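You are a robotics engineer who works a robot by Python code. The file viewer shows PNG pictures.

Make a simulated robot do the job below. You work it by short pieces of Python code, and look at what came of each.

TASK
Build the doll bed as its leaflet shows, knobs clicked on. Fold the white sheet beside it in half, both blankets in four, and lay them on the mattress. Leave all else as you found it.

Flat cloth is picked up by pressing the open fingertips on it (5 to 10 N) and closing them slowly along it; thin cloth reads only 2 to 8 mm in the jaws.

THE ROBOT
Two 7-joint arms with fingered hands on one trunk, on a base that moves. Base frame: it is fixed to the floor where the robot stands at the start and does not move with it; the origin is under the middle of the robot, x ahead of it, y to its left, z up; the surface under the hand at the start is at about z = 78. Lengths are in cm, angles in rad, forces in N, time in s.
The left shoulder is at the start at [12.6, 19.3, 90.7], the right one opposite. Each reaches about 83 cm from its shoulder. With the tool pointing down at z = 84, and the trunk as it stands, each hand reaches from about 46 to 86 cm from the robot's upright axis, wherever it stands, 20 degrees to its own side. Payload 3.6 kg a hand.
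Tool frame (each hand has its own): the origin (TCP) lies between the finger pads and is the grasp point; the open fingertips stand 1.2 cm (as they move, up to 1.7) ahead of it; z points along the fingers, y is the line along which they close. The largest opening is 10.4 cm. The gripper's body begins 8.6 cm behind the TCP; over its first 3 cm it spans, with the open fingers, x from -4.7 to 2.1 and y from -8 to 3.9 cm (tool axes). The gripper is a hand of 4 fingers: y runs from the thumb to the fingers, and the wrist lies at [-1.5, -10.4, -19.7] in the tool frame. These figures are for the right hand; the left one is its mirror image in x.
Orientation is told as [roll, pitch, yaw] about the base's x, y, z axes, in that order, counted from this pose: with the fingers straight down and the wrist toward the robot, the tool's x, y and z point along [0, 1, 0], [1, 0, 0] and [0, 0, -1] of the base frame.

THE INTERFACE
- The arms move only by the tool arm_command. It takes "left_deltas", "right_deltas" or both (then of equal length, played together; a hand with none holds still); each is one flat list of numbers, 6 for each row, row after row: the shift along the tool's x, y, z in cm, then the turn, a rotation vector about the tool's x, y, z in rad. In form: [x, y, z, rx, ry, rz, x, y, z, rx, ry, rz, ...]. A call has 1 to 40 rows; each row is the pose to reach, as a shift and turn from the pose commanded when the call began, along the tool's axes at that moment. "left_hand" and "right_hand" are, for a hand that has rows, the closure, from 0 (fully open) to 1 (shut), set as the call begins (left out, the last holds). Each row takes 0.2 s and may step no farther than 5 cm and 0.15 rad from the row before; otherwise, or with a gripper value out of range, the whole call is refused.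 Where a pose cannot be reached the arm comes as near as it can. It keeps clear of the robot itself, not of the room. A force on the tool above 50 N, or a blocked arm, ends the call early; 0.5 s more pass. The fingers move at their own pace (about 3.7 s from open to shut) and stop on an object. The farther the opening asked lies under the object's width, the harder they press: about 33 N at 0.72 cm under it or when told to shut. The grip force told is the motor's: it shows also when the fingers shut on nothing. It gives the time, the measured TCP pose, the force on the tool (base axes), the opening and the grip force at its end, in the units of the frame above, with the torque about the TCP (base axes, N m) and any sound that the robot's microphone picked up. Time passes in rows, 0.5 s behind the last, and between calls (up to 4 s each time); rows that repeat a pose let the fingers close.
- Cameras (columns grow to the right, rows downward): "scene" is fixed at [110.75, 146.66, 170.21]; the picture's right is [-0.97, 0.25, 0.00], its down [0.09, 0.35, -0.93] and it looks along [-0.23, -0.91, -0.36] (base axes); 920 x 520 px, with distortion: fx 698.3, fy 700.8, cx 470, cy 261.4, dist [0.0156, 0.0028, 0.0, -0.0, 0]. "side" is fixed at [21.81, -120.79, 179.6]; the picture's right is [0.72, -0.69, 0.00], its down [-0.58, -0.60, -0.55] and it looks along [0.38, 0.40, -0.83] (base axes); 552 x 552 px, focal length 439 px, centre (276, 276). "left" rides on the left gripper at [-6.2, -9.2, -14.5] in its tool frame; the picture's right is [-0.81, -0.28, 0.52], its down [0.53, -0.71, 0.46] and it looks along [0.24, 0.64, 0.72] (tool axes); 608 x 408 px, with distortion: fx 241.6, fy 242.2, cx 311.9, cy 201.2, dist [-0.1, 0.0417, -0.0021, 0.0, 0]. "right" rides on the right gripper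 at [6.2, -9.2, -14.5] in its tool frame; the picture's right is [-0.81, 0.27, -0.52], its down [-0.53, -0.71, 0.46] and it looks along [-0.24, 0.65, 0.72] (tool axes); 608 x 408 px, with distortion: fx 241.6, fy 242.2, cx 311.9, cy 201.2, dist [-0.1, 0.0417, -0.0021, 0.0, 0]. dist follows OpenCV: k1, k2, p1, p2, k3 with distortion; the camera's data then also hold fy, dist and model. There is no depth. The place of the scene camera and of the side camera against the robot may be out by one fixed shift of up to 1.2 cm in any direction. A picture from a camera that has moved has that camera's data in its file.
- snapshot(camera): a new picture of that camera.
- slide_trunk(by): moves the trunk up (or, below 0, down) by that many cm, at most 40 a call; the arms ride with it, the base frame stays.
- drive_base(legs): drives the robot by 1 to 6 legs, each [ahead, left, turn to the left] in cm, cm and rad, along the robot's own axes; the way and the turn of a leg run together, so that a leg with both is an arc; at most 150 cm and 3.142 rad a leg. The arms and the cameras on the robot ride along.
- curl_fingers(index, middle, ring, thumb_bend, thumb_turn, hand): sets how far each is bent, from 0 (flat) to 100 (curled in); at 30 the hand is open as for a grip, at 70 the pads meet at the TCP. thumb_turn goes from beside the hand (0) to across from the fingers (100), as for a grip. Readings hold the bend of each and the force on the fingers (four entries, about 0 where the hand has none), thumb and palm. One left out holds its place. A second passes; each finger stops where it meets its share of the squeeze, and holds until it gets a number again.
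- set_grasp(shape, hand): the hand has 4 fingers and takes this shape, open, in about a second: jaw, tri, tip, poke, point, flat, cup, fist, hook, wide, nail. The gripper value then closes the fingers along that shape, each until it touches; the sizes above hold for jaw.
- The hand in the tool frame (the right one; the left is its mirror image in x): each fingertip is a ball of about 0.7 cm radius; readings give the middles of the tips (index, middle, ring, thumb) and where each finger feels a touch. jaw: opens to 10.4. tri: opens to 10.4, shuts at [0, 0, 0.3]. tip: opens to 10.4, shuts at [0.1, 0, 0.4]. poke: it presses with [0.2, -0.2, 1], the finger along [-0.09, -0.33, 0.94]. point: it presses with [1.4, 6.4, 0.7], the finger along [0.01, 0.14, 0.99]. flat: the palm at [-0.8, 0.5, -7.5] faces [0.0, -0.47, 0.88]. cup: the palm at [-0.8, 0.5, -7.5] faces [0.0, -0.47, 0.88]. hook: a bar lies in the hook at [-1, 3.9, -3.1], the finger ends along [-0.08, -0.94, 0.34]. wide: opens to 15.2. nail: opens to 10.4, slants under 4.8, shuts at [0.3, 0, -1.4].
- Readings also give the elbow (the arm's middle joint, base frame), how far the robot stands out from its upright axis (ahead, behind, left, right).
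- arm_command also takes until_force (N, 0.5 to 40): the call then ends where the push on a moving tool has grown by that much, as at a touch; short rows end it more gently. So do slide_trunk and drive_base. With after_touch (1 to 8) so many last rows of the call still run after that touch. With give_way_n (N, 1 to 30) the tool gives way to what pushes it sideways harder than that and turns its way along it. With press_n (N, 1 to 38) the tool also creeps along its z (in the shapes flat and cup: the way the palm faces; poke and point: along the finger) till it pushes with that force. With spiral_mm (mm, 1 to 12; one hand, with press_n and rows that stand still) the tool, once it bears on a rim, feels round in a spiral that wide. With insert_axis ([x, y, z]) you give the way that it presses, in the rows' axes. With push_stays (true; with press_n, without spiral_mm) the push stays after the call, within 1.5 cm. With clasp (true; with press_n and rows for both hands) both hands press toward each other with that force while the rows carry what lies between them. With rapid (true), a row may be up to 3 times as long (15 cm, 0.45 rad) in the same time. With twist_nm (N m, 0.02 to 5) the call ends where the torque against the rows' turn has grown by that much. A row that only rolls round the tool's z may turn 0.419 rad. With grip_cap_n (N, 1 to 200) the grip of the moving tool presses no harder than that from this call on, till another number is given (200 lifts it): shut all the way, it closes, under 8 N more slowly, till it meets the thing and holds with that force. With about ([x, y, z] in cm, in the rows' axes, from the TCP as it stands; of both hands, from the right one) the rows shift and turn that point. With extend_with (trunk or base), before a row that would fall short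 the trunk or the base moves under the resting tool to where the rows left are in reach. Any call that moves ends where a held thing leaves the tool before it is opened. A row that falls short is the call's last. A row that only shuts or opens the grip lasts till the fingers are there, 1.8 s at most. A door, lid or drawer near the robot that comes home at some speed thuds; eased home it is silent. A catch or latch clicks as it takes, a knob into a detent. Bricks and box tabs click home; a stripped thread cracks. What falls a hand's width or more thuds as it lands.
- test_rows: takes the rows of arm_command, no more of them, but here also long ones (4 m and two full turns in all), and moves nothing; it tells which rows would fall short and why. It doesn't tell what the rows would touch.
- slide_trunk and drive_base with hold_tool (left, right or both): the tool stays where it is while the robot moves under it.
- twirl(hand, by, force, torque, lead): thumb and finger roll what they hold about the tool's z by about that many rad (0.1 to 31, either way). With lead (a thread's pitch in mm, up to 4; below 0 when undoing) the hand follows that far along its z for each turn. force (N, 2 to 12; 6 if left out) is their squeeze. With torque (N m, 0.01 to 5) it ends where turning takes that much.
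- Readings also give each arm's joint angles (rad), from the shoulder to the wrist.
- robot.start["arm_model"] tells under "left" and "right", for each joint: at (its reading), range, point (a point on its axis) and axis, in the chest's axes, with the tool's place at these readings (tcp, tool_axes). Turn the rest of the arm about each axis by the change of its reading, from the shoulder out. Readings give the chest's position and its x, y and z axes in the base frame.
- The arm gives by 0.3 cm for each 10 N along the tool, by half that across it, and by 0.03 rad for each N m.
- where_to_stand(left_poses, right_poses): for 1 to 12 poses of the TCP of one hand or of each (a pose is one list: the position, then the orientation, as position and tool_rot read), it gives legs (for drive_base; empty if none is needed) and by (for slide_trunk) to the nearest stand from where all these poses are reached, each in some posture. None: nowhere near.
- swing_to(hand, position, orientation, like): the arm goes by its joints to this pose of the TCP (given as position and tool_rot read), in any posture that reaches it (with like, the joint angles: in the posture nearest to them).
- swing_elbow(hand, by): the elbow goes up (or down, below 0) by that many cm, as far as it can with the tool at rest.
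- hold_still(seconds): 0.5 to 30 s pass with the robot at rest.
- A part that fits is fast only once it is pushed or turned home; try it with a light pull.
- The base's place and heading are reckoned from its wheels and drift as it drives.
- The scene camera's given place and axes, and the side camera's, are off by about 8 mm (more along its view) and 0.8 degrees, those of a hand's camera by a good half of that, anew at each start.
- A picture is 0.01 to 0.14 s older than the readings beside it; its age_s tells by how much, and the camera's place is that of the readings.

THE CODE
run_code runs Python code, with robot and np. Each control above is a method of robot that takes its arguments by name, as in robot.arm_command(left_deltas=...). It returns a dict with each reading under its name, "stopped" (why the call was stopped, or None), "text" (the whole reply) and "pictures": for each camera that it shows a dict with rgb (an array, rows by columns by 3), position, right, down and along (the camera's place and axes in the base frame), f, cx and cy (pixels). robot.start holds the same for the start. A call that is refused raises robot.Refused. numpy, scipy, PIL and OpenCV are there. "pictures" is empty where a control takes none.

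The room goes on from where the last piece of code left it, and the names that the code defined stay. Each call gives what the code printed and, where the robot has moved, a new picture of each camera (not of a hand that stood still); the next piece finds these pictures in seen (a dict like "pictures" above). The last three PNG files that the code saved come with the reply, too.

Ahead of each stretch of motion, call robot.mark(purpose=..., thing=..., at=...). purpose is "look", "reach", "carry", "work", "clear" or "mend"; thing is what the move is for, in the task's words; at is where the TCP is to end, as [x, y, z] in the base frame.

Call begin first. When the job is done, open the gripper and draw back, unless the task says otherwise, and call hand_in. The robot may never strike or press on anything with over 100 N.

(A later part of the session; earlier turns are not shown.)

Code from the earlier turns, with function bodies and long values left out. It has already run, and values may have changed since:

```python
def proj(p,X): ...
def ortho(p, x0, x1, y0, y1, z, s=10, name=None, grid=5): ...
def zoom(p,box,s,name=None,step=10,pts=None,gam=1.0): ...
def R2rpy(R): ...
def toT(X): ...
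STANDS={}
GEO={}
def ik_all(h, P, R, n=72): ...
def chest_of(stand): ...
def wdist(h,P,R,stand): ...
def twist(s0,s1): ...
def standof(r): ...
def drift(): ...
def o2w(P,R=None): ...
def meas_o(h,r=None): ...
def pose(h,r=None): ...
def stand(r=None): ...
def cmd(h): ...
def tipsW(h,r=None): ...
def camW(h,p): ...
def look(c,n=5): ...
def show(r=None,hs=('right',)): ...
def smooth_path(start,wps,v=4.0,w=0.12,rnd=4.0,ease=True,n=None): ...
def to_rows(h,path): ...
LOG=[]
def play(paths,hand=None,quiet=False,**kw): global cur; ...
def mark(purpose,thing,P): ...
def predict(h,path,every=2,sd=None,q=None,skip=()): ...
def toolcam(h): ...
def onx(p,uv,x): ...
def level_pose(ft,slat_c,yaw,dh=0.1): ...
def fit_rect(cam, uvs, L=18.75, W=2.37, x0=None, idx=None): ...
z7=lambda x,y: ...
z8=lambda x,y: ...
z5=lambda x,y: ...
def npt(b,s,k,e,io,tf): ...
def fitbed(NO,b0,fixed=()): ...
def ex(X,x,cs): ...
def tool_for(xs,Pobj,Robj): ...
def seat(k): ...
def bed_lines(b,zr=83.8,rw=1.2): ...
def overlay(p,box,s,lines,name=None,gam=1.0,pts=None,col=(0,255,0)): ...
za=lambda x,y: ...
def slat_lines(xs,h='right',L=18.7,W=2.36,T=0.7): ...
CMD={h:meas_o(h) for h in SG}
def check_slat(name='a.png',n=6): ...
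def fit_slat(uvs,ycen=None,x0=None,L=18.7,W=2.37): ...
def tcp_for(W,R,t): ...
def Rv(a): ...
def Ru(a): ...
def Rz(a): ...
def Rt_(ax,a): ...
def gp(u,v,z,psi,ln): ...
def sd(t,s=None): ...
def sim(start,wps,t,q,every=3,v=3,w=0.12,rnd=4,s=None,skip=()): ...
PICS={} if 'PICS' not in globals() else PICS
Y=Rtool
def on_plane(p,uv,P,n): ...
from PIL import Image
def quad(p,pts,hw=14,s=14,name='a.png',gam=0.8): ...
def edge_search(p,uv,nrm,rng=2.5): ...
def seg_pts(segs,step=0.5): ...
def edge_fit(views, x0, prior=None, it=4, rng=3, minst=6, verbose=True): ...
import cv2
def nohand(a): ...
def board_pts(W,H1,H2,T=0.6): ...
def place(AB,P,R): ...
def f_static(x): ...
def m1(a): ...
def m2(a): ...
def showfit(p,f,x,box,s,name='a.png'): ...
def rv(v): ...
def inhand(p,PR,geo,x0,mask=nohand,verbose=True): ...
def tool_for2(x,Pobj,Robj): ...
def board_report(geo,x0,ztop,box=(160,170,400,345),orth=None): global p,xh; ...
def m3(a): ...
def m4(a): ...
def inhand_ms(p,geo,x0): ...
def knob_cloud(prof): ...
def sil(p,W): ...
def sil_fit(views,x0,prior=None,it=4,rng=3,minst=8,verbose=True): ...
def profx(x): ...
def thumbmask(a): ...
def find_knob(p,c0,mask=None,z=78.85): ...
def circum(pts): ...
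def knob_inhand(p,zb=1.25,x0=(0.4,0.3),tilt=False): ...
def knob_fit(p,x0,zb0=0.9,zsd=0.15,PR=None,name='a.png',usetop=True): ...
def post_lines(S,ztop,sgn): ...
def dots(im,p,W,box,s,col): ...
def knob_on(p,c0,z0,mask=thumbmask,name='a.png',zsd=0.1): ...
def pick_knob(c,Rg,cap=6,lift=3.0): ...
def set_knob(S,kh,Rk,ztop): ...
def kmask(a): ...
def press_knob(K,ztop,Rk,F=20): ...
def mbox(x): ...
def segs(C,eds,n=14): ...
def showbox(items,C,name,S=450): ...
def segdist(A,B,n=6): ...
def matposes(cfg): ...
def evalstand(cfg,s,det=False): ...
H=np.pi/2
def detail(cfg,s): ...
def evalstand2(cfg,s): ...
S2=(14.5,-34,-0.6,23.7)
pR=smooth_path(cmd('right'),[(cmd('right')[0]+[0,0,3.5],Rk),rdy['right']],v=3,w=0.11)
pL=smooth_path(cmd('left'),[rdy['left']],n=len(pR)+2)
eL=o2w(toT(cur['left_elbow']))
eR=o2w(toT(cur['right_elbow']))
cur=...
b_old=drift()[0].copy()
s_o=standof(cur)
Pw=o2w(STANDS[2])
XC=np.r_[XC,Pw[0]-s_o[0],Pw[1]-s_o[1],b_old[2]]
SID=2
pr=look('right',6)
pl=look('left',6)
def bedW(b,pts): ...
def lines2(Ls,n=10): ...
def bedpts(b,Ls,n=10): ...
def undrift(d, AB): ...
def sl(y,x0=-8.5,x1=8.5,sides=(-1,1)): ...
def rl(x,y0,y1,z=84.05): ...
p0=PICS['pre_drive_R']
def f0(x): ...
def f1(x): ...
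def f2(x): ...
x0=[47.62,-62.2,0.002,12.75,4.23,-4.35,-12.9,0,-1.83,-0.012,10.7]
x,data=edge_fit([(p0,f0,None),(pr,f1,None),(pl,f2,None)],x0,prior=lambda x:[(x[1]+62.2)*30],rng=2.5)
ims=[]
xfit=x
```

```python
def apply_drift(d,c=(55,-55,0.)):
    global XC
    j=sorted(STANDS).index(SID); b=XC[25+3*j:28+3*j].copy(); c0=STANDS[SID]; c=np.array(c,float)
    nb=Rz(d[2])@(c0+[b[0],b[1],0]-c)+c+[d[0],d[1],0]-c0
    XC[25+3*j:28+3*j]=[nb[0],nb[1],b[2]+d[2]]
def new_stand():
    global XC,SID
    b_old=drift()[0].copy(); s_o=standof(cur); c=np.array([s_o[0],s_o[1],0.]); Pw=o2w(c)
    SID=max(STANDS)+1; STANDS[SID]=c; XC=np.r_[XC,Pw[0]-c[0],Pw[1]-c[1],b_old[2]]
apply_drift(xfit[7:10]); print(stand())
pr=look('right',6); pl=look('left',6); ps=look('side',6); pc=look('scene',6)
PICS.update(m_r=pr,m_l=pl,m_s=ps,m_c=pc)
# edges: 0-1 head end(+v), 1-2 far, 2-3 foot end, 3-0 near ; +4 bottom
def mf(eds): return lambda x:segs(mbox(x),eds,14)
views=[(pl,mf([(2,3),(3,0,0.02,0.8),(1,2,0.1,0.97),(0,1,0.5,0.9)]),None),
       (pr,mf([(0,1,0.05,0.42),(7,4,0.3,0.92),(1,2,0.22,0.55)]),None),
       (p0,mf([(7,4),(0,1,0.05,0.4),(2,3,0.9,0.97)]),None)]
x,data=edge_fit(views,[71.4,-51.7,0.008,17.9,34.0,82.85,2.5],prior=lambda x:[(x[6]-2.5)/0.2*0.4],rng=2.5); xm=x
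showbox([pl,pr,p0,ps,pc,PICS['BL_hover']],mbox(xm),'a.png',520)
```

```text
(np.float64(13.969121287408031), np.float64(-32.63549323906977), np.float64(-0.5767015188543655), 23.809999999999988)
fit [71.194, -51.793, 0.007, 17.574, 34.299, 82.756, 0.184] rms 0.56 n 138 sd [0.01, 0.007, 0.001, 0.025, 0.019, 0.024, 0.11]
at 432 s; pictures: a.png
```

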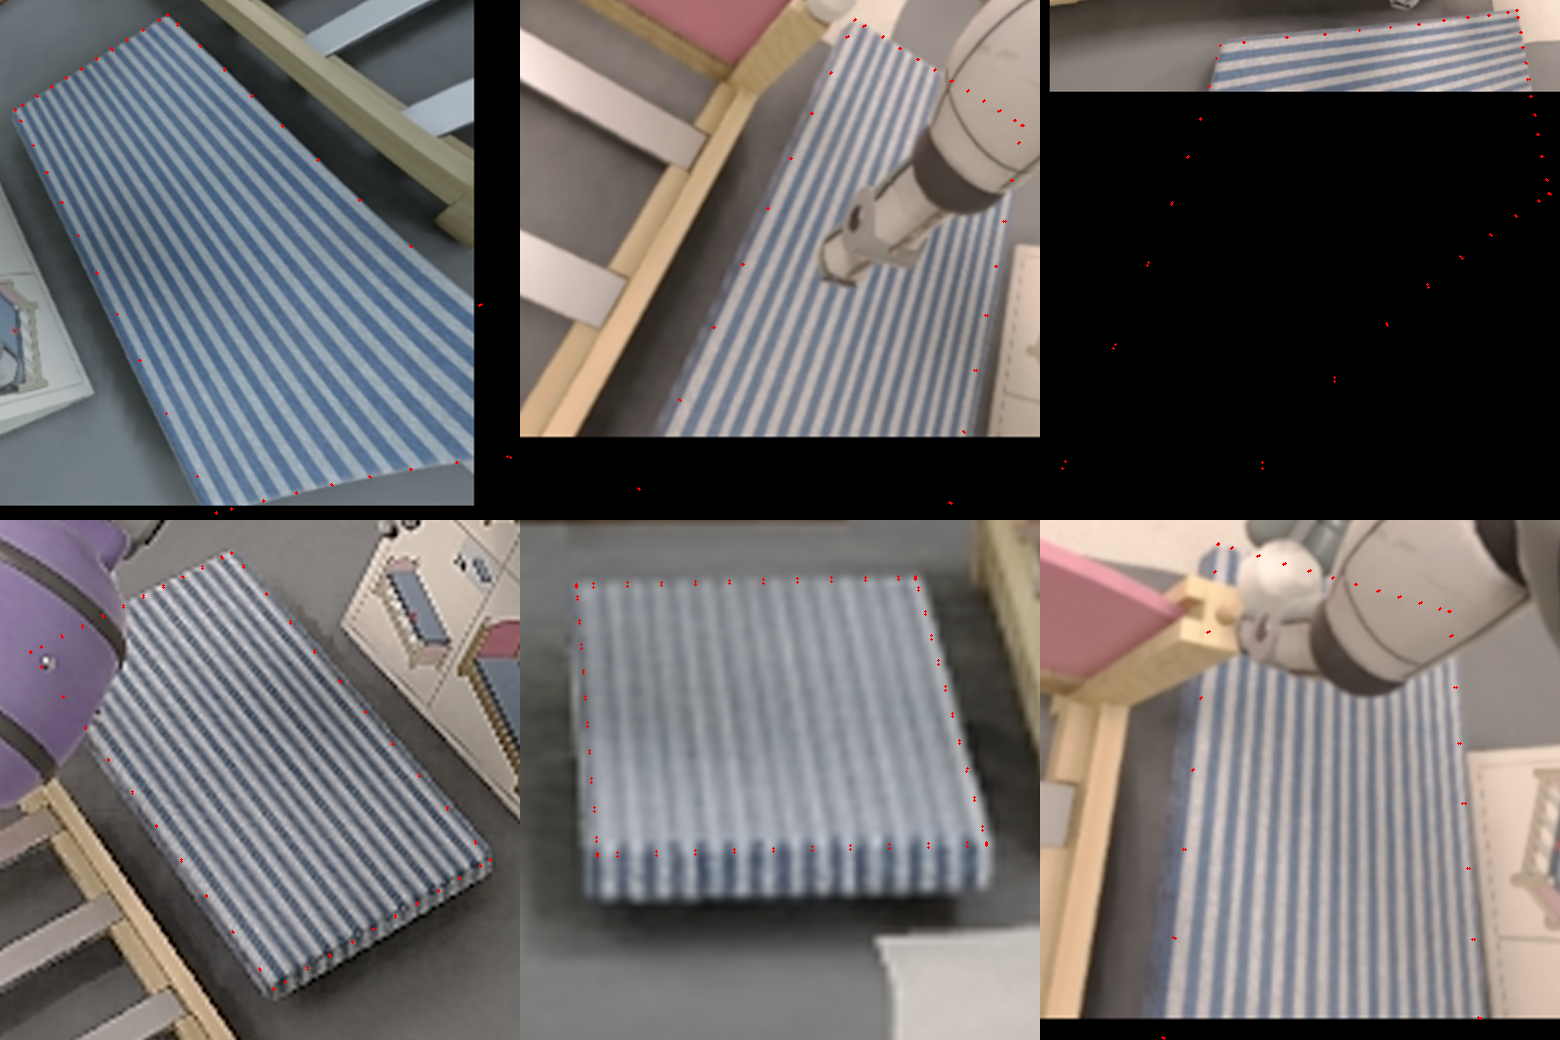

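```python
from scipy.ndimage import map_coordinates
def samp(pp,W):
    uv=proj(pp,W); im=np.asarray(pp['rgb'],float)
    return np.stack([map_coordinates(im[...,c],[uv[:,1],uv[:,0]],order=1,mode='nearest') for c in range(3)],1)
def uprof(pp,v0,v1,z,us,yaw=0.008):
    return np.mean([samp(pp,np.c_[us-yaw*(v+51.8),np.full_like(us,v),np.full_like(us,z)]) for v in np.linspace(v0,v1,15)],0)
import matplotlib; matplotlib.use('Agg'); import matplotlib.pyplot as plt
```

```text
Traceback (most recent call last):
  File "code212", line 7, in <module>
    import matplotlib; matplotlib.use('Agg'); import matplotlib.pyplot as plt
    ^^^^^^^^^^^^^^^^^
ModuleNotFoundError: No module named 'matplotlib'
at 432 s; pictures: none, as the robot has not moved
```

```python
def phase(pp,v0,v1,z,u0,u1,per=1.2):
    us=np.arange(u0,u1,0.02); pf=uprof(pp,v0,v1,z,us); g=pf[:,0]; g=g-np.polyval(np.polyfit(us,g,1),us); g*=np.hanning(len(g))
    return (-np.angle((g*np.exp(-2j*np.pi*(us-65)/per)).sum())/2/np.pi*per)
for z in (82.4,82.6,82.8,83.0):
    print(z,[round(phase(*a,z,62.9,67.2),2) for a in ((p0,-52,-46),(PICS['BL_hover'],-54,-48),(PICS['BL_set'],-54,-48),(pr,-57,-54),(pl,-54,-48))],
      [round(phase(*a,z,74.5,79.5),2) for a in ((PICS['BL_hover'],-54,-48),(pr,-55,-52),(pl,-54,-48))])
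ortho(pl,60,83,-72,-32,82.7,36,'a.png',1)
ortho(pr,55,83,-62,-32,82.7,36,'b.png',1)
```

```text
82.4 [np.float64(0.16), np.float64(0.36), np.float64(0.4), np.float64(0.31), np.float64(0.1)] [np.float64(0.59), np.float64(0.55), np.float64(0.31)]
82.6 [np.float64(0.13), np.float64(0.25), np.float64(0.29), np.float64(0.25), np.float64(0.16)] [np.float64(0.41), np.float64(0.41), np.float64(0.3)]
82.8 [np.float64(0.1), np.float64(0.15), np.float64(0.18), np.float64(0.18), np.float64(0.22)] [np.float64(0.23), np.float64(0.28), np.float64(0.29)]
83.0 [np.float64(0.07), np.float64(0.04), np.float64(0.06), np.float64(0.11), np.float64(0.29)] [np.float64(0.05), np.float64(0.14), np.float64(0.28)]
at 432 s; pictures: a.png, b.png
```

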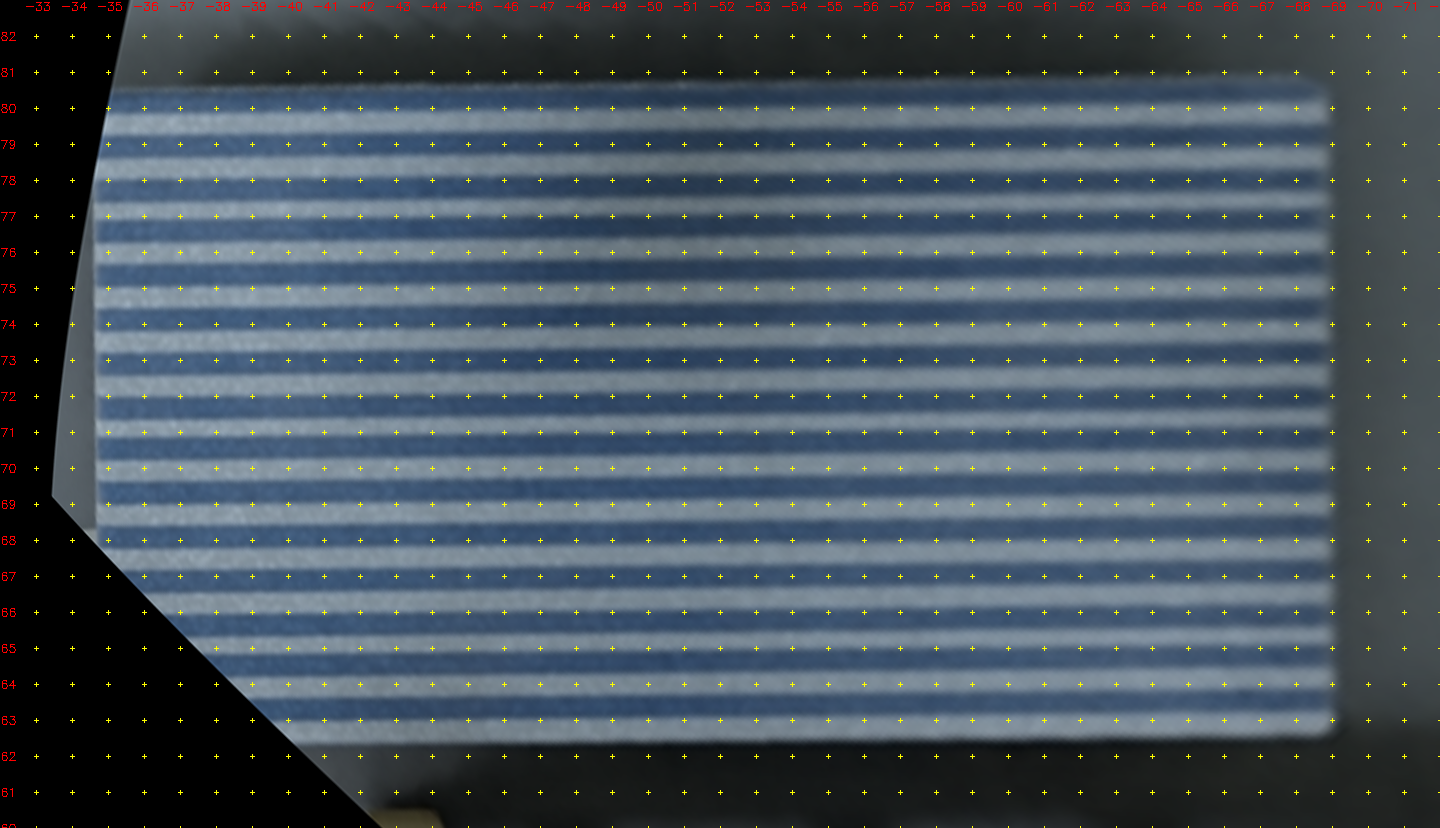

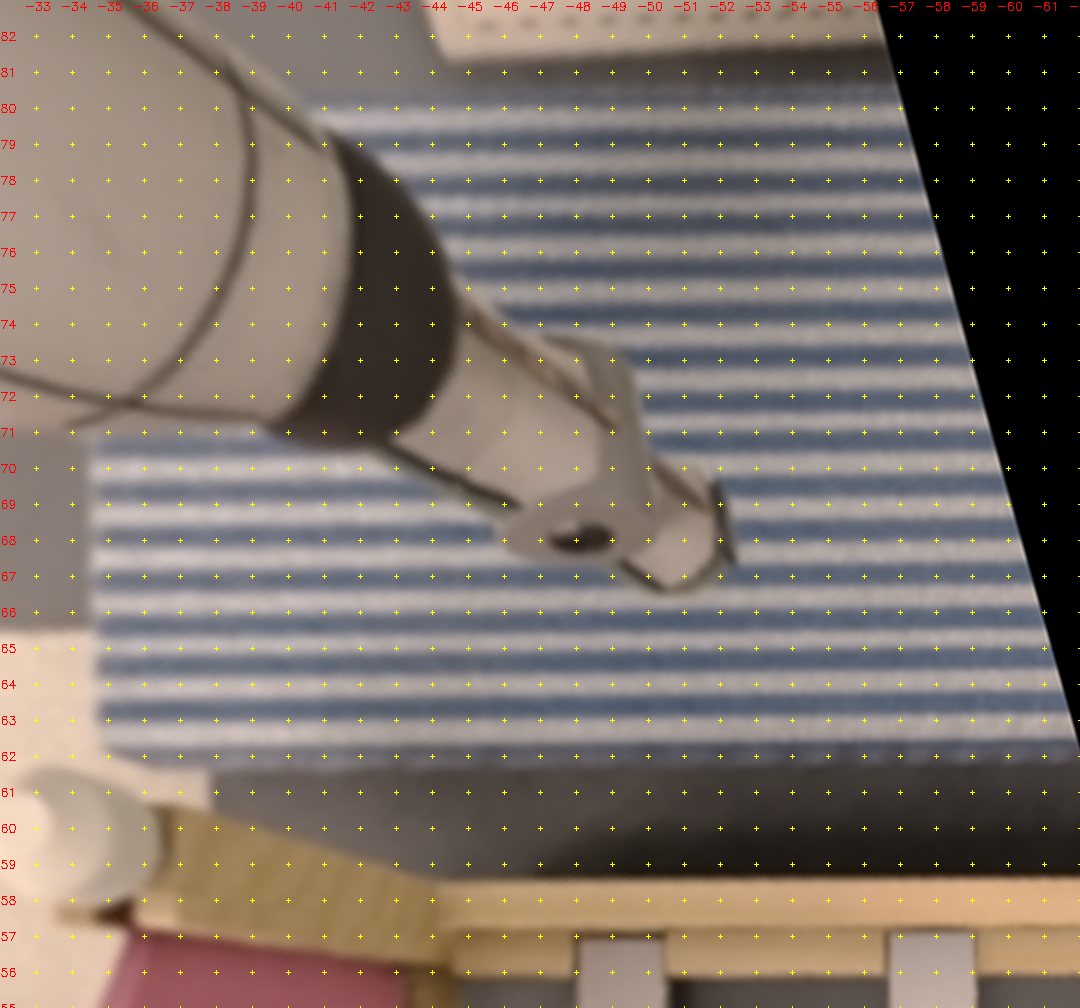

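```python
MAT=dict(c=np.array([71.48,-51.82]),yaw=0.009,W=18.3,L=34.25,top=82.85,th=2.9)
BED=dict(c=np.array([47.70,-62.26]),yaw=0.002)
def clasp_poses(c,yaw,ztop,gap=0.0):
    out={}
    for h,sg,y0,lean in (('left',1,-H,0.10),('right',-1,H,0.04)):
        t=np.array(cur[h+'_fingertips']); a,b=t[0],t[3]
        dy=np.arctan2(a[0]-b[0],a[1]-b[1])   # tips' line against tool y
        R=Rz(yaw)@Rv(sg*lean)@Y(y0)@rv([0,0,dy])
        mid=(a+b)/2
        Wp=np.array([c[0],c[1],0])+Rz(yaw)@np.array([sg*(MAT['W']/2+0.7+gap),0,0])+[0,0,ztop-1.05]
        out[h]=(Wp-R@mid,R)
    return out
cp_=clasp_poses(MAT['c'],MAT['yaw'],MAT['top'],0.7)
for h in cp_:
    P,R=cp_[h]; print(h,P,R2rpy(R),'wrist',P+R@GEO[h]['wt'],[P+R@np.array(t) for t in cur[h+'_fingertips']],wdist(h,P,R,stand()))
cpE=clasp_poses(BED['c'],BED['yaw'],85.9)
for h in ('left','right'):
    P,R=pose(h); cpos,cR=chest_of(stand()); Q,E=ik_all(h,cR.T@(P-cpos),cR.T@R,180); Ew=cpos+E@cR.T; q0=np.array(cur[h+'_joint angles'])
    for ez in ((110,118,123) if h=='left' else (115,121)):
        ok=np.abs(Ew[:,2]-ez)<0.8
        if not ok.any(): print(h,ez,'none'); continue
        j=np.argmin(((Q-q0)**2).sum(1)+1e3*~ok); print(h,'elbow',Ew[j],Q[j])
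        A=cp_[h]; B=cpE[h]
        path=smooth_path((P,R),[A],rnd=0)+smooth_path(A,[(A[0]+[0,-2,4],A[1]),(A[0]+[-2,-13,15],A[1]),(B[0]+[0,-2,12],B[1]),(B[0]+[0,0,11],B[1]),B],v=3,rnd=0)
        predict(h,path,every=6,q=Q[j],skip=('mat','table','bed'))
```

```text
left [ 82.34 -51.77  82.03] [-0.1   0.01 -1.51] wrist [ 85.18 -41.26 101.56] [array([ 82.08, -57.54,  81.79]), array([ 83.73, -57.62,  81.47]), array([ 85.48, -57.65,  81.81]), array([ 81.98, -45.91,  81.81])] 60.34337182147242
right [ 60.92 -51.84  81.99] [-0.04 -0.    1.57] wrist [ 61.64 -62.29 101.76] [array([ 60.88, -46.06,  81.79]), array([ 61.62, -52.26,  86.71]), array([ 63.18, -52.53,  87.61]), array([ 60.98, -57.76,  81.81])] 54.92572858838081
left elbow [ 61.16 -22.98 110.79] [ 1.82  0.54 -0.64  0.91  1.33 -1.57 -0.75]
0 [ 82.06 -48.72 100.57] [ 1.79  0.53 -0.64  0.91  1.32 -1.56 -0.76] elb [ 61.05 -23.1  110.06] room 12.1 self 10.0 dq 0.03 cam [6.8 6.6]
6 [ 82.34 -51.77  82.03] no ik
7 [ 82.34 -51.91  82.33] no ik
8 [ 82.34 -52.36  83.21] no ik
9 [ 82.34 -53.09  84.68] no ik
10 [ 82.24 -54.32  86.59] no ik
11 [ 81.88 -56.29  88.55] no ik
12 [ 81.52 -58.28  90.55] no ik
13 [ 81.16 -60.27  92.54] no ik
14 [ 80.8  -62.26  94.53] no ik
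15 [ 80.44 -64.25  96.52] no ik
16 [ 78.24 -64.72  97.04] no ik
18 [ 72.56 -64.6   97.05] [ 1.75  0.22 -0.71  0.91  1.19 -1.42 -0.46] elb [ 58.24 -32.44 108.  ] room 8.1 self 6.7 dq 0.27 cam [4.6 8.3]
24 [ 57.86 -62.29  95.99] [ 1.5   0.37 -0.77  1.7   1.11 -1.5   0.08] elb [ 57.57 -26.87 101.14] room 4.8 self 8.6 dq 0.09 cam [1.2 9.4]
30 [ 57.86 -62.29  85.08] [ 1.29  0.37 -0.81  1.65  0.99 -1.31 -0.05] elb [ 54.67 -24.88  95.88] room -2.7 self 8.4 dq 0.01 cam [1.2 9.4]
left elbow [ 61.47 -19.64 117.21] [ 2.13  0.69 -1.46  0.91  1.96 -1.26 -0.77]
0 [ 82.06 -48.72 100.57] [ 2.1   0.68 -1.45  0.91  1.95 -1.24 -0.78] elb [ 61.52 -19.81 116.46] room 12.1 self 10.9 dq 0.03 cam [5. 8.]
6 [ 82.34 -51.77  82.03] no ik
7 [ 82.34 -51.91  82.33] no ik
8 [ 82.34 -52.36  83.21] no ik
9 [ 82.34 -53.09  84.68] no ik
10 [ 82.24 -54.32  86.59] no ik
11 [ 81.88 -56.29  88.55] no ik
12 [ 81.52 -58.28  90.55] no ik
13 [ 81.16 -60.27  92.54] no ik
14 [ 80.8  -62.26  94.53] no ik
15 [ 80.44 -64.25  96.52] no ik
16 [ 78.24 -64.72  97.04] no ik
18 [ 72.56 -64.6   97.05] [ 2.06  0.37 -1.53  0.91  1.91 -1.06 -0.45] elb [ 60.14 -29.54 115.43] room 14.0 self 7.2 dq 0.27 cam [2.2 9.2]
24 [ 57.86 -62.29  95.99] [ 2.1   0.59 -1.63  1.7   1.58 -0.89  0.22] elb [ 61.42 -22.86 116.26] room 12.0 self 9.8 dq 0.09 cam [-2.8  9. ]
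30 [ 57.86 -62.29  85.08] [ 1.88  0.56 -1.67  1.65  1.39 -0.75  0.21] elb [ 61.02 -23.36 110.04] room 3.1 self 9.9 dq 0.01 cam [-3.3  8.9]
left elbow [ 60.69 -20.05 122.26] [ 2.38  0.65 -2.06  0.91  2.45 -1.08 -0.92]
0 [ 82.06 -48.72 100.57] [ 2.35  0.65 -2.05  0.91  2.45 -1.06 -0.92] elb [ 60.86 -20.24 121.49] room 12.1 self 10.7 dq 0.03 cam [4.1 8.5]
6 [ 82.34 -51.77  82.03] no ik
7 [ 82.34 -51.91  82.33] no ik
8 [ 82.34 -52.36  83.21] no ik
9 [ 82.34 -53.09  84.68] no ik
10 [ 82.24 -54.32  86.59] no ik
11 [ 81.88 -56.29  88.55] no ik
12 [ 81.52 -58.28  90.55] no ik
13 [ 81.16 -60.27  92.54] no ik
14 [ 80.8  -62.26  94.53] no ik
15 [ 80.44 -64.25  96.52] no ik
16 [ 78.24 -64.72  97.04] no ik
18 [ 72.56 -64.6   97.05] [ 2.3   0.31 -2.12  0.91  2.52 -0.86 -0.64] elb [ 59.17 -30.57 121.04] room 16.7 self 6.7 dq 0.27 cam [1.5 9.3]
24 [ 57.86 -62.29  95.99] [ 2.66  0.34 -2.42  1.7   2.44 -0.35 -0.21] elb [ 56.63 -27.24 130.28] room 13.2 self 8.5 dq 0.09 cam [-3.4  8.8]
30 [ 57.86 -62.29  85.08] [ 2.44  0.27 -2.51  1.65  2.37 -0.14 -0.23] elb [ 58.25 -30.7  124.27] room 4.7 self 6.7 dq 0.01 cam [-4.4  8.4]
right elbow [ 35.63 -69.39 115.22] [ 2.03  0.08 -1.3   1.14  2.02 -1.52 -1.07]
0 [ 60.17 -49.22 100.57] [ 2.01  0.09 -1.31  1.15  2.01 -1.49 -1.09] elb [ 35.47 -69.64 114.53] room 13.6 self 4.2 dq 0.02 cam [7.4 5.8]
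6 [ 60.92 -51.84  81.99] [ 1.73  0.12 -1.47  1.04  1.89 -1.25 -1.37] elb [ 33.85 -69.46 105.5 ] room 7.4 self 5.6 dq 0.03 cam [6.  7.3]
12 [ 60.05 -58.66  90.82] [ 1.88  0.25 -1.41  1.09  1.99 -1.42 -1.38] elb [ 32.14 -73.38 110.25] room 12.9 self 6.4 dq 0.05 cam [7.2 6.2]
18 [ 50.4  -64.58  97.02] [ 1.92  0.62 -1.32  1.52  2.06 -1.5  -1.25] elb [ 23.04 -80.51 112.17] room 15.2 self 10.5 dq 0.15 cam [7.7 5.5]
24 [ 37.84 -62.2   93.51] [ 1.92  1.   -1.47  2.08  2.07 -1.27 -1.17] elb [ 11.73 -83.68 112.7 ] room 14.5 self 14.7 dq 0.06 cam [6.1 7.2]
29 [ 37.84 -62.2   85.04] [ 1.74  0.98 -1.53  2.02  1.92 -1.16 -1.27] elb [ 11.84 -83.17 108.95] room 8.1 self 14.5 dq 0.01 cam [5.4 7.8]
right elbow [ 34.94 -69.56 120.41] [ 2.23  0.1  -1.65  1.14  2.36 -1.34 -1.2 ]
0 [ 60.17 -49.22 100.57] [ 2.21  0.11 -1.66  1.15  2.35 -1.32 -1.21] elb [ 34.91 -69.8  119.79] room 13.6 self 4.2 dq 0.02 cam [6.5 6.9]
6 [ 60.92 -51.84  81.99] [ 1.92  0.1  -1.82  1.04  2.26 -1.08 -1.47] elb [ 34.95 -69.76 110.09] room 7.4 self 4.9 dq 0.03 cam [4.6 8.3]
12 [ 60.05 -58.66  90.82] [ 2.08  0.25 -1.79  1.09  2.35 -1.25 -1.5 ] elb [ 32.53 -73.47 115.22] room 14.5 self 5.9 dq 0.05 cam [5.9 7.4]
18 [ 50.4  -64.58  97.02] [ 2.23  0.63 -1.79  1.52  2.36 -1.28 -1.42] elb [ 22.76 -80.46 119.22] room 16.3 self 10.3 dq 0.15 cam [6.2 7.1]
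24 [ 37.84 -62.2   93.51] [ 2.29  0.98 -1.91  2.08  2.23 -1.09 -1.3 ] elb [ 12.18 -83.5  118.6 ] room 14.5 self 14.4 dq 0.06 cam [4.8 8.1]
29 [ 37.84 -62.2   85.04] [ 2.13  0.93 -2.01  2.02  2.12 -0.94 -1.39] elb [ 13.78 -83.52 115.26] room 8.1 self 14.0 dq 0.01 cam [3.5 8.8]
at 432 s; pictures: none, as the robot has not moved
```

```python
def clasp_poses(c,yaw,ztop,gap=0.0):
    out={}
    for h,sg,y0,lean in (('left',1,-H,0.015),('right',-1,H,0.04)):
        t=np.array(TIP0[h]); a,b=t[0],t[3]
        dy=np.arctan2(a[0]-b[0],a[1]-b[1])
        R=Rz(yaw)@Rv(sg*lean)@Y(y0)@rv([0,0,dy])
        mid=(a+b)/2
        Wp=np.array([c[0],c[1],0])+Rz(yaw)@np.array([sg*(MAT['W']/2+0.7+gap),0,0])+[0,0,ztop-1.05]
        out[h]=(Wp-R@mid,R)
    return out
TIP0={h:cur[h+'_fingertips'] for h in ('left','right')}
cp_=clasp_poses(MAT['c'],MAT['yaw'],MAT['top'],0.6)
for h in cp_:
    P,R=cp_[h]; print(h,P,R2rpy(R),[P+R@np.array(t) for t in TIP0[h]],wdist(h,P,R,stand()))
cur=robot.swing_elbow(hand='left',by=10); LOG.append(cur['text']); show(hs=('left','right'))
for h in ('left','right'): CMD[h]=meas_o(h)
pp={h:smooth_path(cmd(h),[(cp_[h][0]+[0,0,9],cp_[h][1]),(cp_[h][0]+[0,0,3.2],cp_[h][1])],n=10) for h in cp_}
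print(robot.test_rows(**{h+'_deltas':to_rows(h,pp[h]+[cp_[h]]) for h in pp})['text'][:300])
print(stand())
```

```text
left [ 82.22 -51.77  82.06] [-0.01  0.   -1.51] [array([ 81.98, -57.54,  81.79]), array([ 83.66, -57.62,  81.61]), array([ 85.37, -57.65,  82.09]), array([ 81.88, -45.91,  81.81])] 58.67787337389909
right [ 61.02 -51.83  81.99] [-0.04 -0.    1.57] [array([ 60.98, -46.06,  81.79]), array([ 61.72, -52.26,  86.71]), array([ 63.28, -52.52,  87.61]), array([ 61.08, -57.76,  81.81])] 55.021010467295234
t 435.6 stopped: None | trunk 23.7
 left P [ 82.04 -48.56 101.95] rpy [-0.004  0.002 -1.544] F [-0.06 -0.21  0.1 ] Tq [ 0.03 -0.    0.01] w 10.38 g 0.0 ff [0.2, 0.1, 0.1, 0.1, 0.0, 0.2]
   q [ 2.32  0.71 -1.79  0.97  2.2  -1.14 -0.81] elb [ 61.73 -18.86 119.9 ] camfore [4.4 8.4]
 right P [ 60.12 -49.06 101.96] rpy [0.007 0.002 1.595] F [ 0.15 -0.28  0.7 ] Tq [ 0.01  0.01 -0.01] w 9.12 g 0.0 ff [0.0, 0.0, 0.1, 0.0, 0.0, 0.1]
   q [ 2.07  0.1  -1.29  1.18  2.01 -1.51 -1.05] elb [ 35.93 -69.94 114.9 ] camfore [7.5 5.8]
  > stops so far: 1
every row is in reach
left fingertips at the last pose, as now bent (base frame): [[71.1, -70.7, 81.8], [72.7, -70.9, 81.6], [74.4, -71.2, 82.0], [72.9, -59.1, 81.9]]
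right fingertips at the last pose, as now bent (base frame): [[52.3, -55.8, 81.8], [52.0, -62.0, 86.7], [53.5, -62.6, 87.6], [50.4, -
(np.float64(13.970776617786008), np.float64(-32.64535528152251), np.float64(-0.5767015188543655), 23.69999999999999)
at 436 s; pictures: scene, side
```

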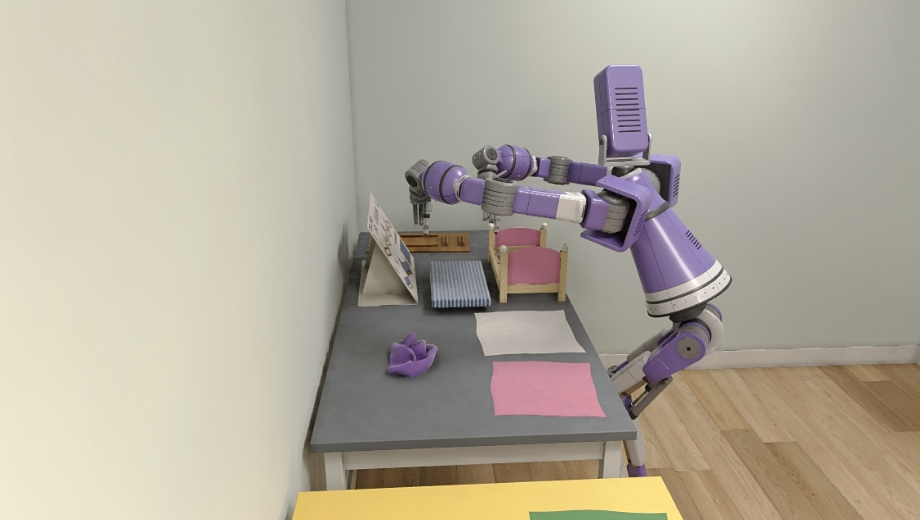

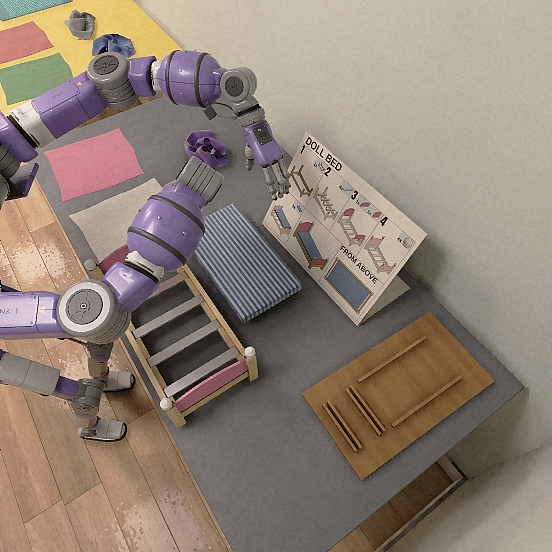

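```python
pp={h:smooth_path(cmd(h),[(cp_[h][0]+[0,0,16.5],cp_[h][1]),(cp_[h][0]+[0,0,3.2],cp_[h][1])],n=10,v=3) for h in cp_}
r=play(pp)
pr=look('right',4); pl=look('left',4); PICS.update(m_r2=pr,m_l2=pl)
ortho(pl,60,86,-72,-36,82.75,36,'a.png',1)
ortho(pr,50,76,-62,-32,82.75,36,'b.png',1)
```

```text
t 440.6 stopped: None | trunk 23.8
 left P [ 82.2  -51.8   85.23] rpy [-0.009  0.002 -1.513] F [ 0.03 -0.2   0.2 ] Tq [0.05 0.01 0.01] w 10.38 g 0.2 ff [0.0, 0.0, 0.0, 0.1, 0.0, 0.0]
   q [ 1.98  0.59 -1.74  0.83  2.19 -0.89 -0.94] elb [ 61.9  -22.89 111.3 ] camfore [2.7 9.1]
 right P [ 61.02 -51.85  85.19] rpy [-0.04  -0.003  1.569] F [ 0.31 -0.05  0.8 ] Tq [-0.05  0.03  0.01] w 9.12 g 0.0 ff [0.0, 0.0, 0.0, 0.1, 0.0, 0.0]
   q [ 1.78  0.15 -1.38  1.14  1.84 -1.31 -1.28] elb [ 33.89 -70.48 106.  ] camfore [6.5 6.9]
  > left joints allow a turn about the tool's z of: [0.175, -0.524]
  > right joints allow a turn about the tool's z of: [3.84, -0.873]
  > stops so far: 1
at 444 s; pictures: scene, right, left, side, a.png, b.png
```

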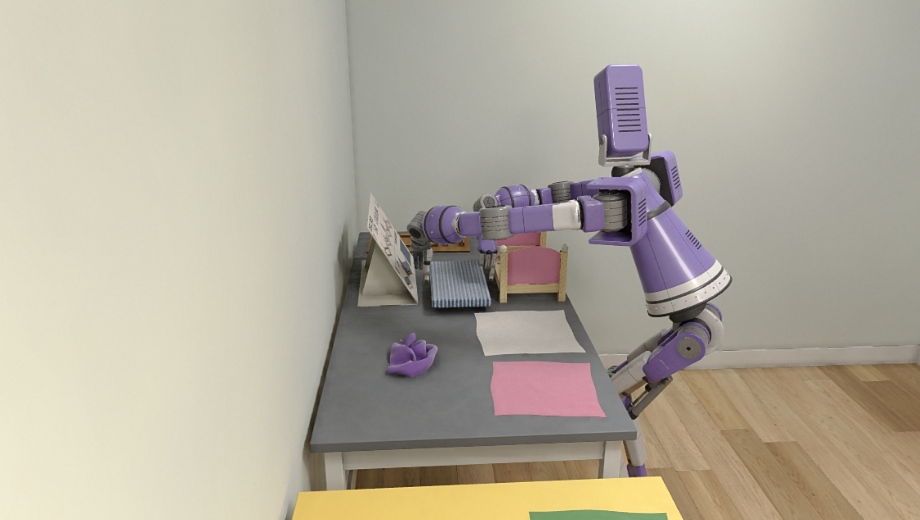

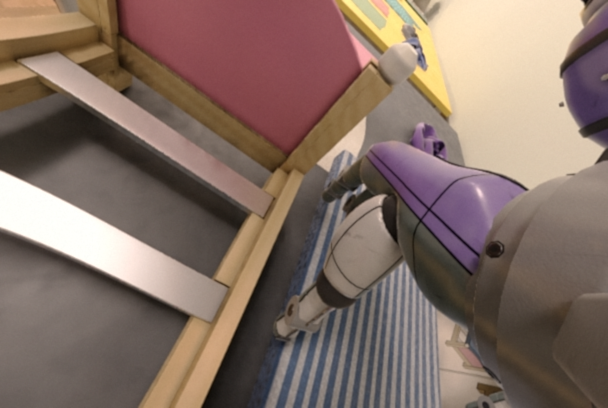

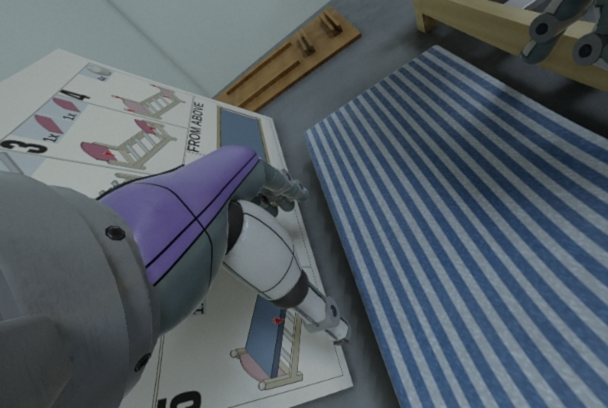

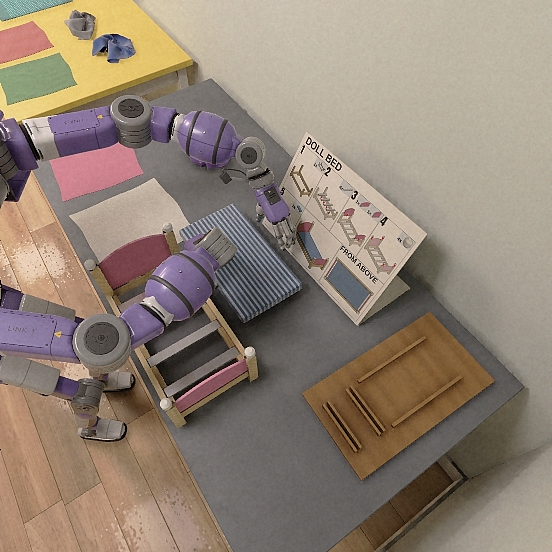

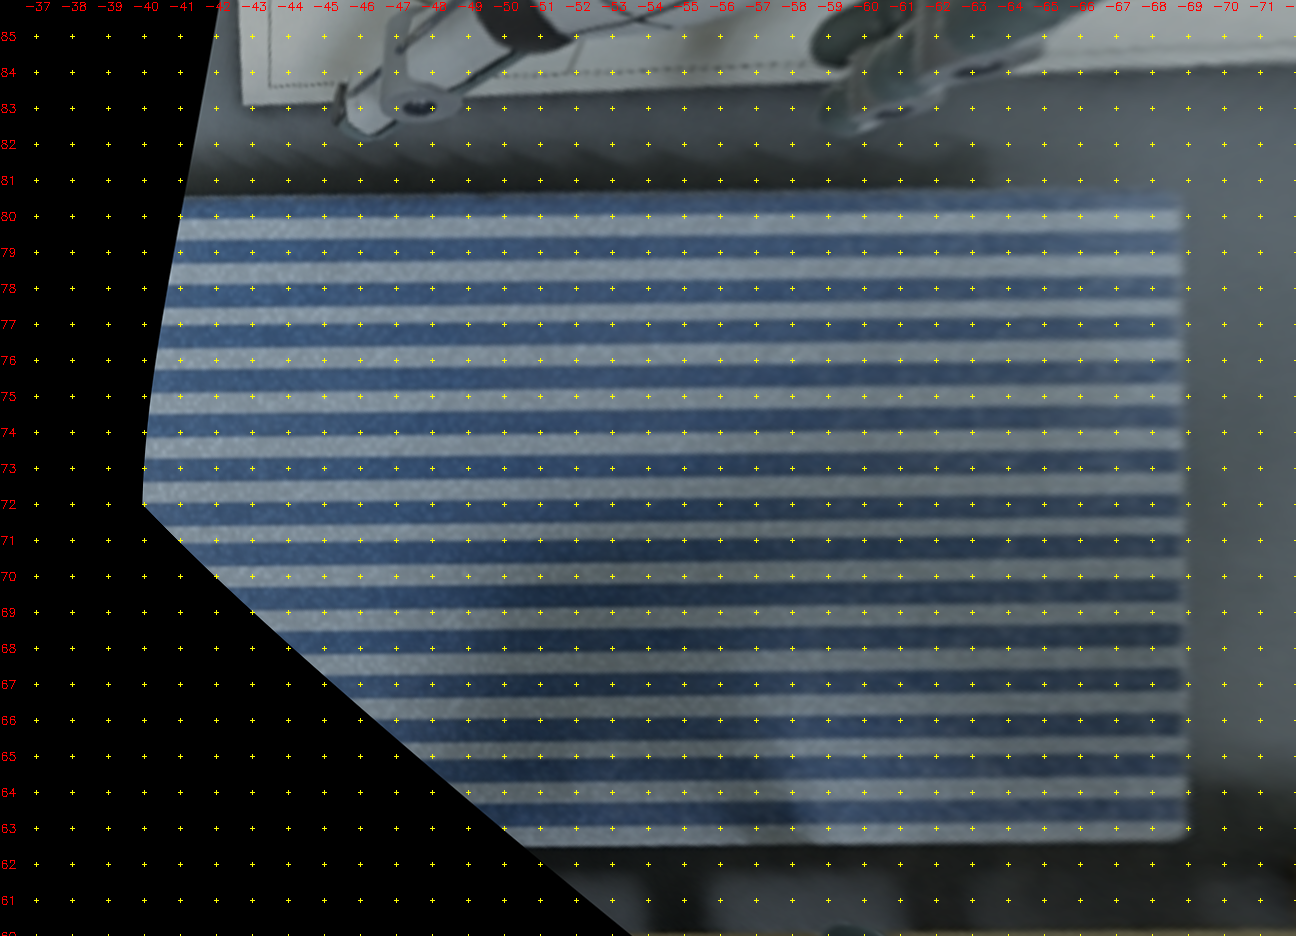

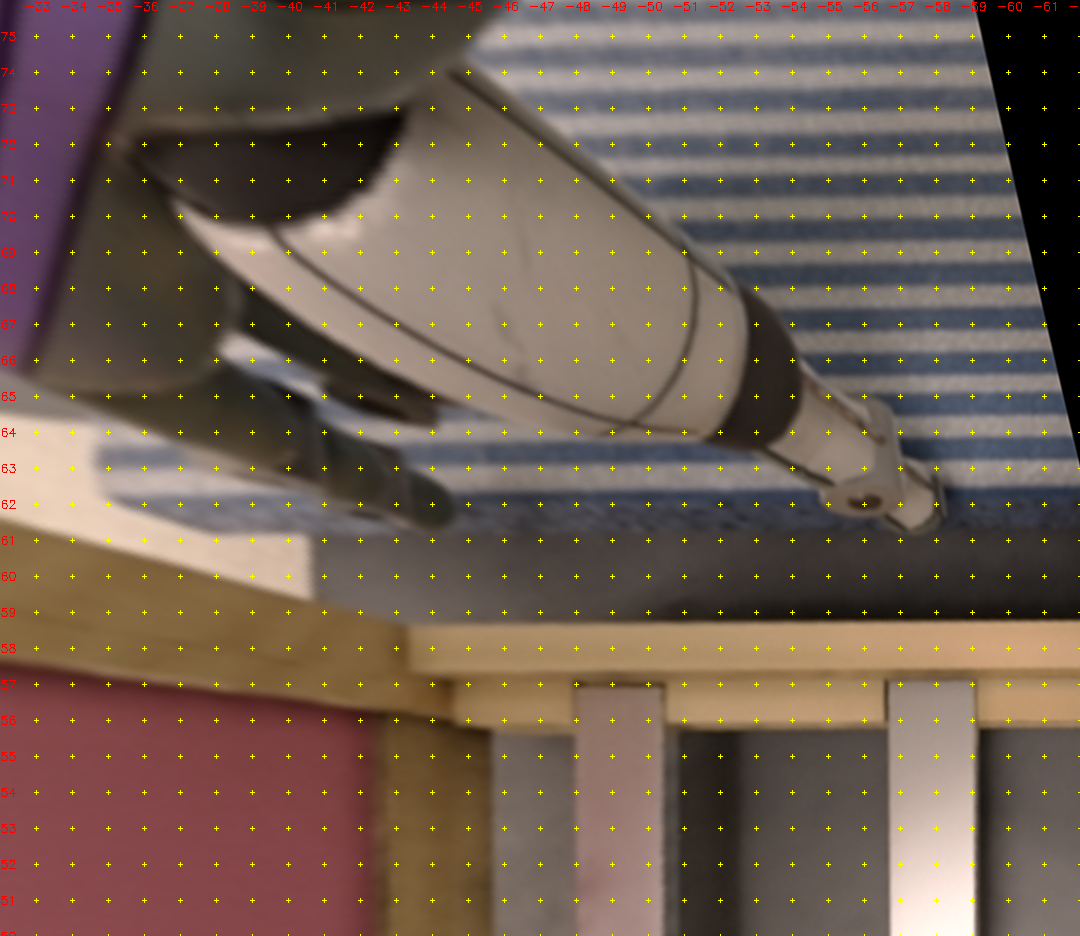

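```python
pp={h:smooth_path(cmd(h),[cp_[h]],v=0.7) for h in cp_}
r=play(pp,until_force=4,quiet=True); print(r['stopped'])
def about_mid():
    PR,RR=cmd('right'); PL,_=cmd('left'); return [float(x) for x in RR.T@((PL-PR)/2)]
if r['stopped'] is None:
    r=play({h:[cmd(h)]*9 for h in cp_},clasp=True,press_n=7,about=about_mid())
    for h in cp_: print(h,cur[h+'_fingertips'],tipsW(h))
```

```text
None
t 451.0 stopped: None | trunk 23.8
 left P [ 81.54 -51.63  82.17] rpy [-0.005  0.002 -1.51 ] F [ 8.57 -0.23  0.  ] Tq [ 0.02  0.08 -0.02] w 9.96 g 0.1 ff [3.9, 0.1, 0.0, 0.1, 4.4, 0.0]
   q [ 1.94  0.59 -1.77  0.84  2.21 -0.83 -0.96] elb [ 61.76 -22.71 110.1 ] camfore [2.2 9.2]
 right P [ 61.85 -51.77  81.9 ] rpy [-0.037 -0.004  1.573] F [-8.37  0.26  0.4 ] Tq [0.08 0.05 0.08] w 8.61 g 0.1 ff [5.0, 0.0, 0.1, 0.0, 3.5, 0.0]
   q [ 1.73  0.09 -1.39  1.01  1.82 -1.3  -1.37] elb [ 34.61 -68.74 104.5 ] camfore [6.4 7. ]
  > left_mean force: [3.75, -1.24, -0.09]
  > left_touch: [[-1.15, 5.66, -0.6], -, -, [-0.58, -5.64, -0.62]]
  > right_mean force: [-3.78, 0.68, 0.98]
  > right_touch: [[-0.43, 5.93, 0.29], -, -, [-0.55, -5.97, -0.1]]
  > left joints allow a turn about the tool's z of: [0.175, -0.349]
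  > right joints allow a turn about the tool's z of: [3.665, -0.524]
  > stops so far: 1
left [[-0.49, 5.77, 0.33], [1.09, 5.93, 0.43], [2.79, 6.06, -0.08], [0.2, -5.85, 0.17]] [[ 81.4  -57.42  81.83]
 [ 82.98 -57.48  81.72]
 [ 84.69 -57.51  82.22]
 [ 81.38 -45.78  82.01]]
right [[0.08, 5.68, 0.24], [-0.89, -0.42, -4.68], [-2.48, -0.69, -5.52], [0.09, -5.9, 0.08]] [[ 61.76 -46.09  81.68]
 [ 62.57 -52.21  86.61]
 [ 64.12 -52.48  87.51]
 [ 61.78 -57.67  81.79]]
at 451 s; pictures: scene, right, left, side
```

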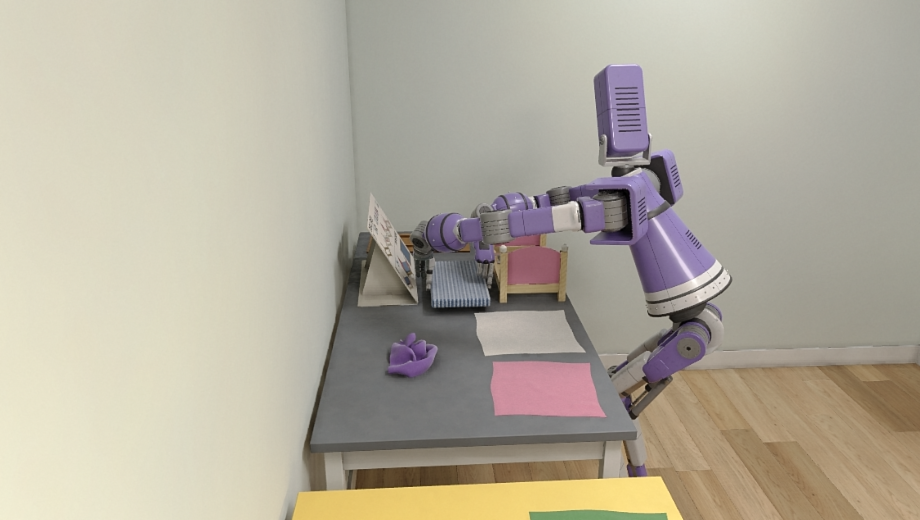

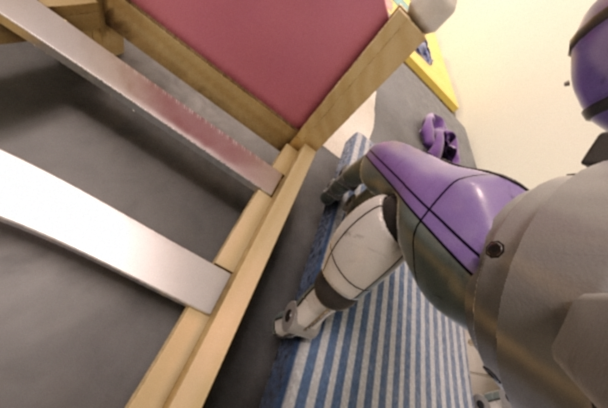

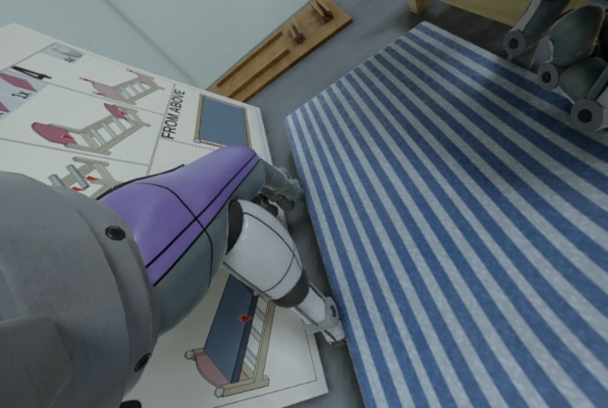

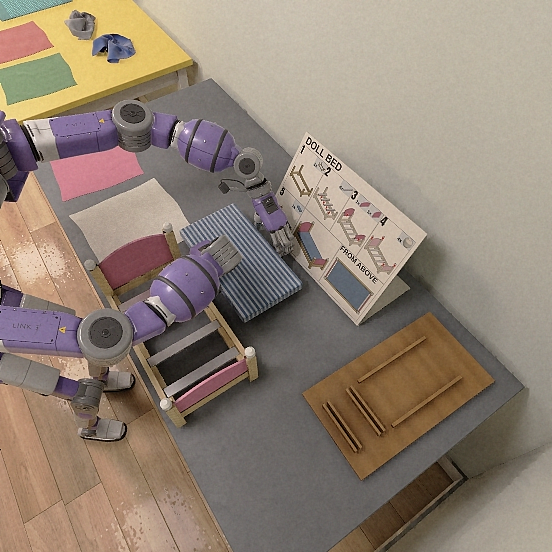

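```python
PICS['m_l3']=look('left',3); PICS['m_r3']=look('right',3); PH0={h:pose(h) for h in cp_}
def both(wps,v=1.5,rnd=2,F=7,n=None,**kw):
    I=np.eye(3); pth=smooth_path((np.zeros(3),I),[(np.array(w,float),I) for w in wps],v=v,rnd=rnd,n=n)
    for h in ('left','right'): CMD[h]=meas_o(h)
    return play({h:[(cmd(h)[0]+d,cmd(h)[1]) for d,_ in pth] for h in ('left','right')},clasp=True,press_n=F,about=about_mid(),**kw)
mark('carry','mattress',(37.9,-62.2,85.1))
r=both([(0,0,3)],v=0.6)
pc=look('scene',3); zoom(pc,(410,235,510,320),10,'a.png',gam=0.7)
```

```text
t 457.9 stopped: None | trunk 23.8
 left P [ 81.62 -51.69  85.14] rpy [-0.01  -0.002 -1.503] F [ 6.95 -2.03 -0.4 ] Tq [0.02 0.02 0.15] w 9.09 g 0.1 ff [4.9, 0.1, 0.1, 0.1, 2.3, 0.0]
   q [ 1.99  0.62 -1.77  0.9   2.18 -0.85 -0.89] elb [ 62.04 -21.95 111.6 ] camfore [2.3 9.2]
 right P [ 61.69 -51.66  84.86] rpy [-0.037 -0.004  1.578] F [-6.85  1.44 -0.7 ] Tq [0.03 0.06 0.21] w 8.43 g 0.1 ff [5.5, 0.1, 0.0, 0.1, 1.5, 0.0]
   q [ 1.77  0.11 -1.36  1.07  1.83 -1.33 -1.31] elb [ 34.53 -69.46 105.7 ] camfore [6.6 6.7]
  > left_touch: [[-1.17, 5.0, -0.24], -, -, [-0.71, -5.58, -0.41]]
  > right_touch: [[-0.55, 5.22, 0.69], -, -, [-0.75, -5.58, -0.29]]
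  > left joints allow a turn about the tool's z of: [0.349, -0.349]
  > right joints allow a turn about the tool's z of: [3.84, -0.698]
  > stops so far: 1
at 459 s; pictures: scene, right, left, side, a.png
```

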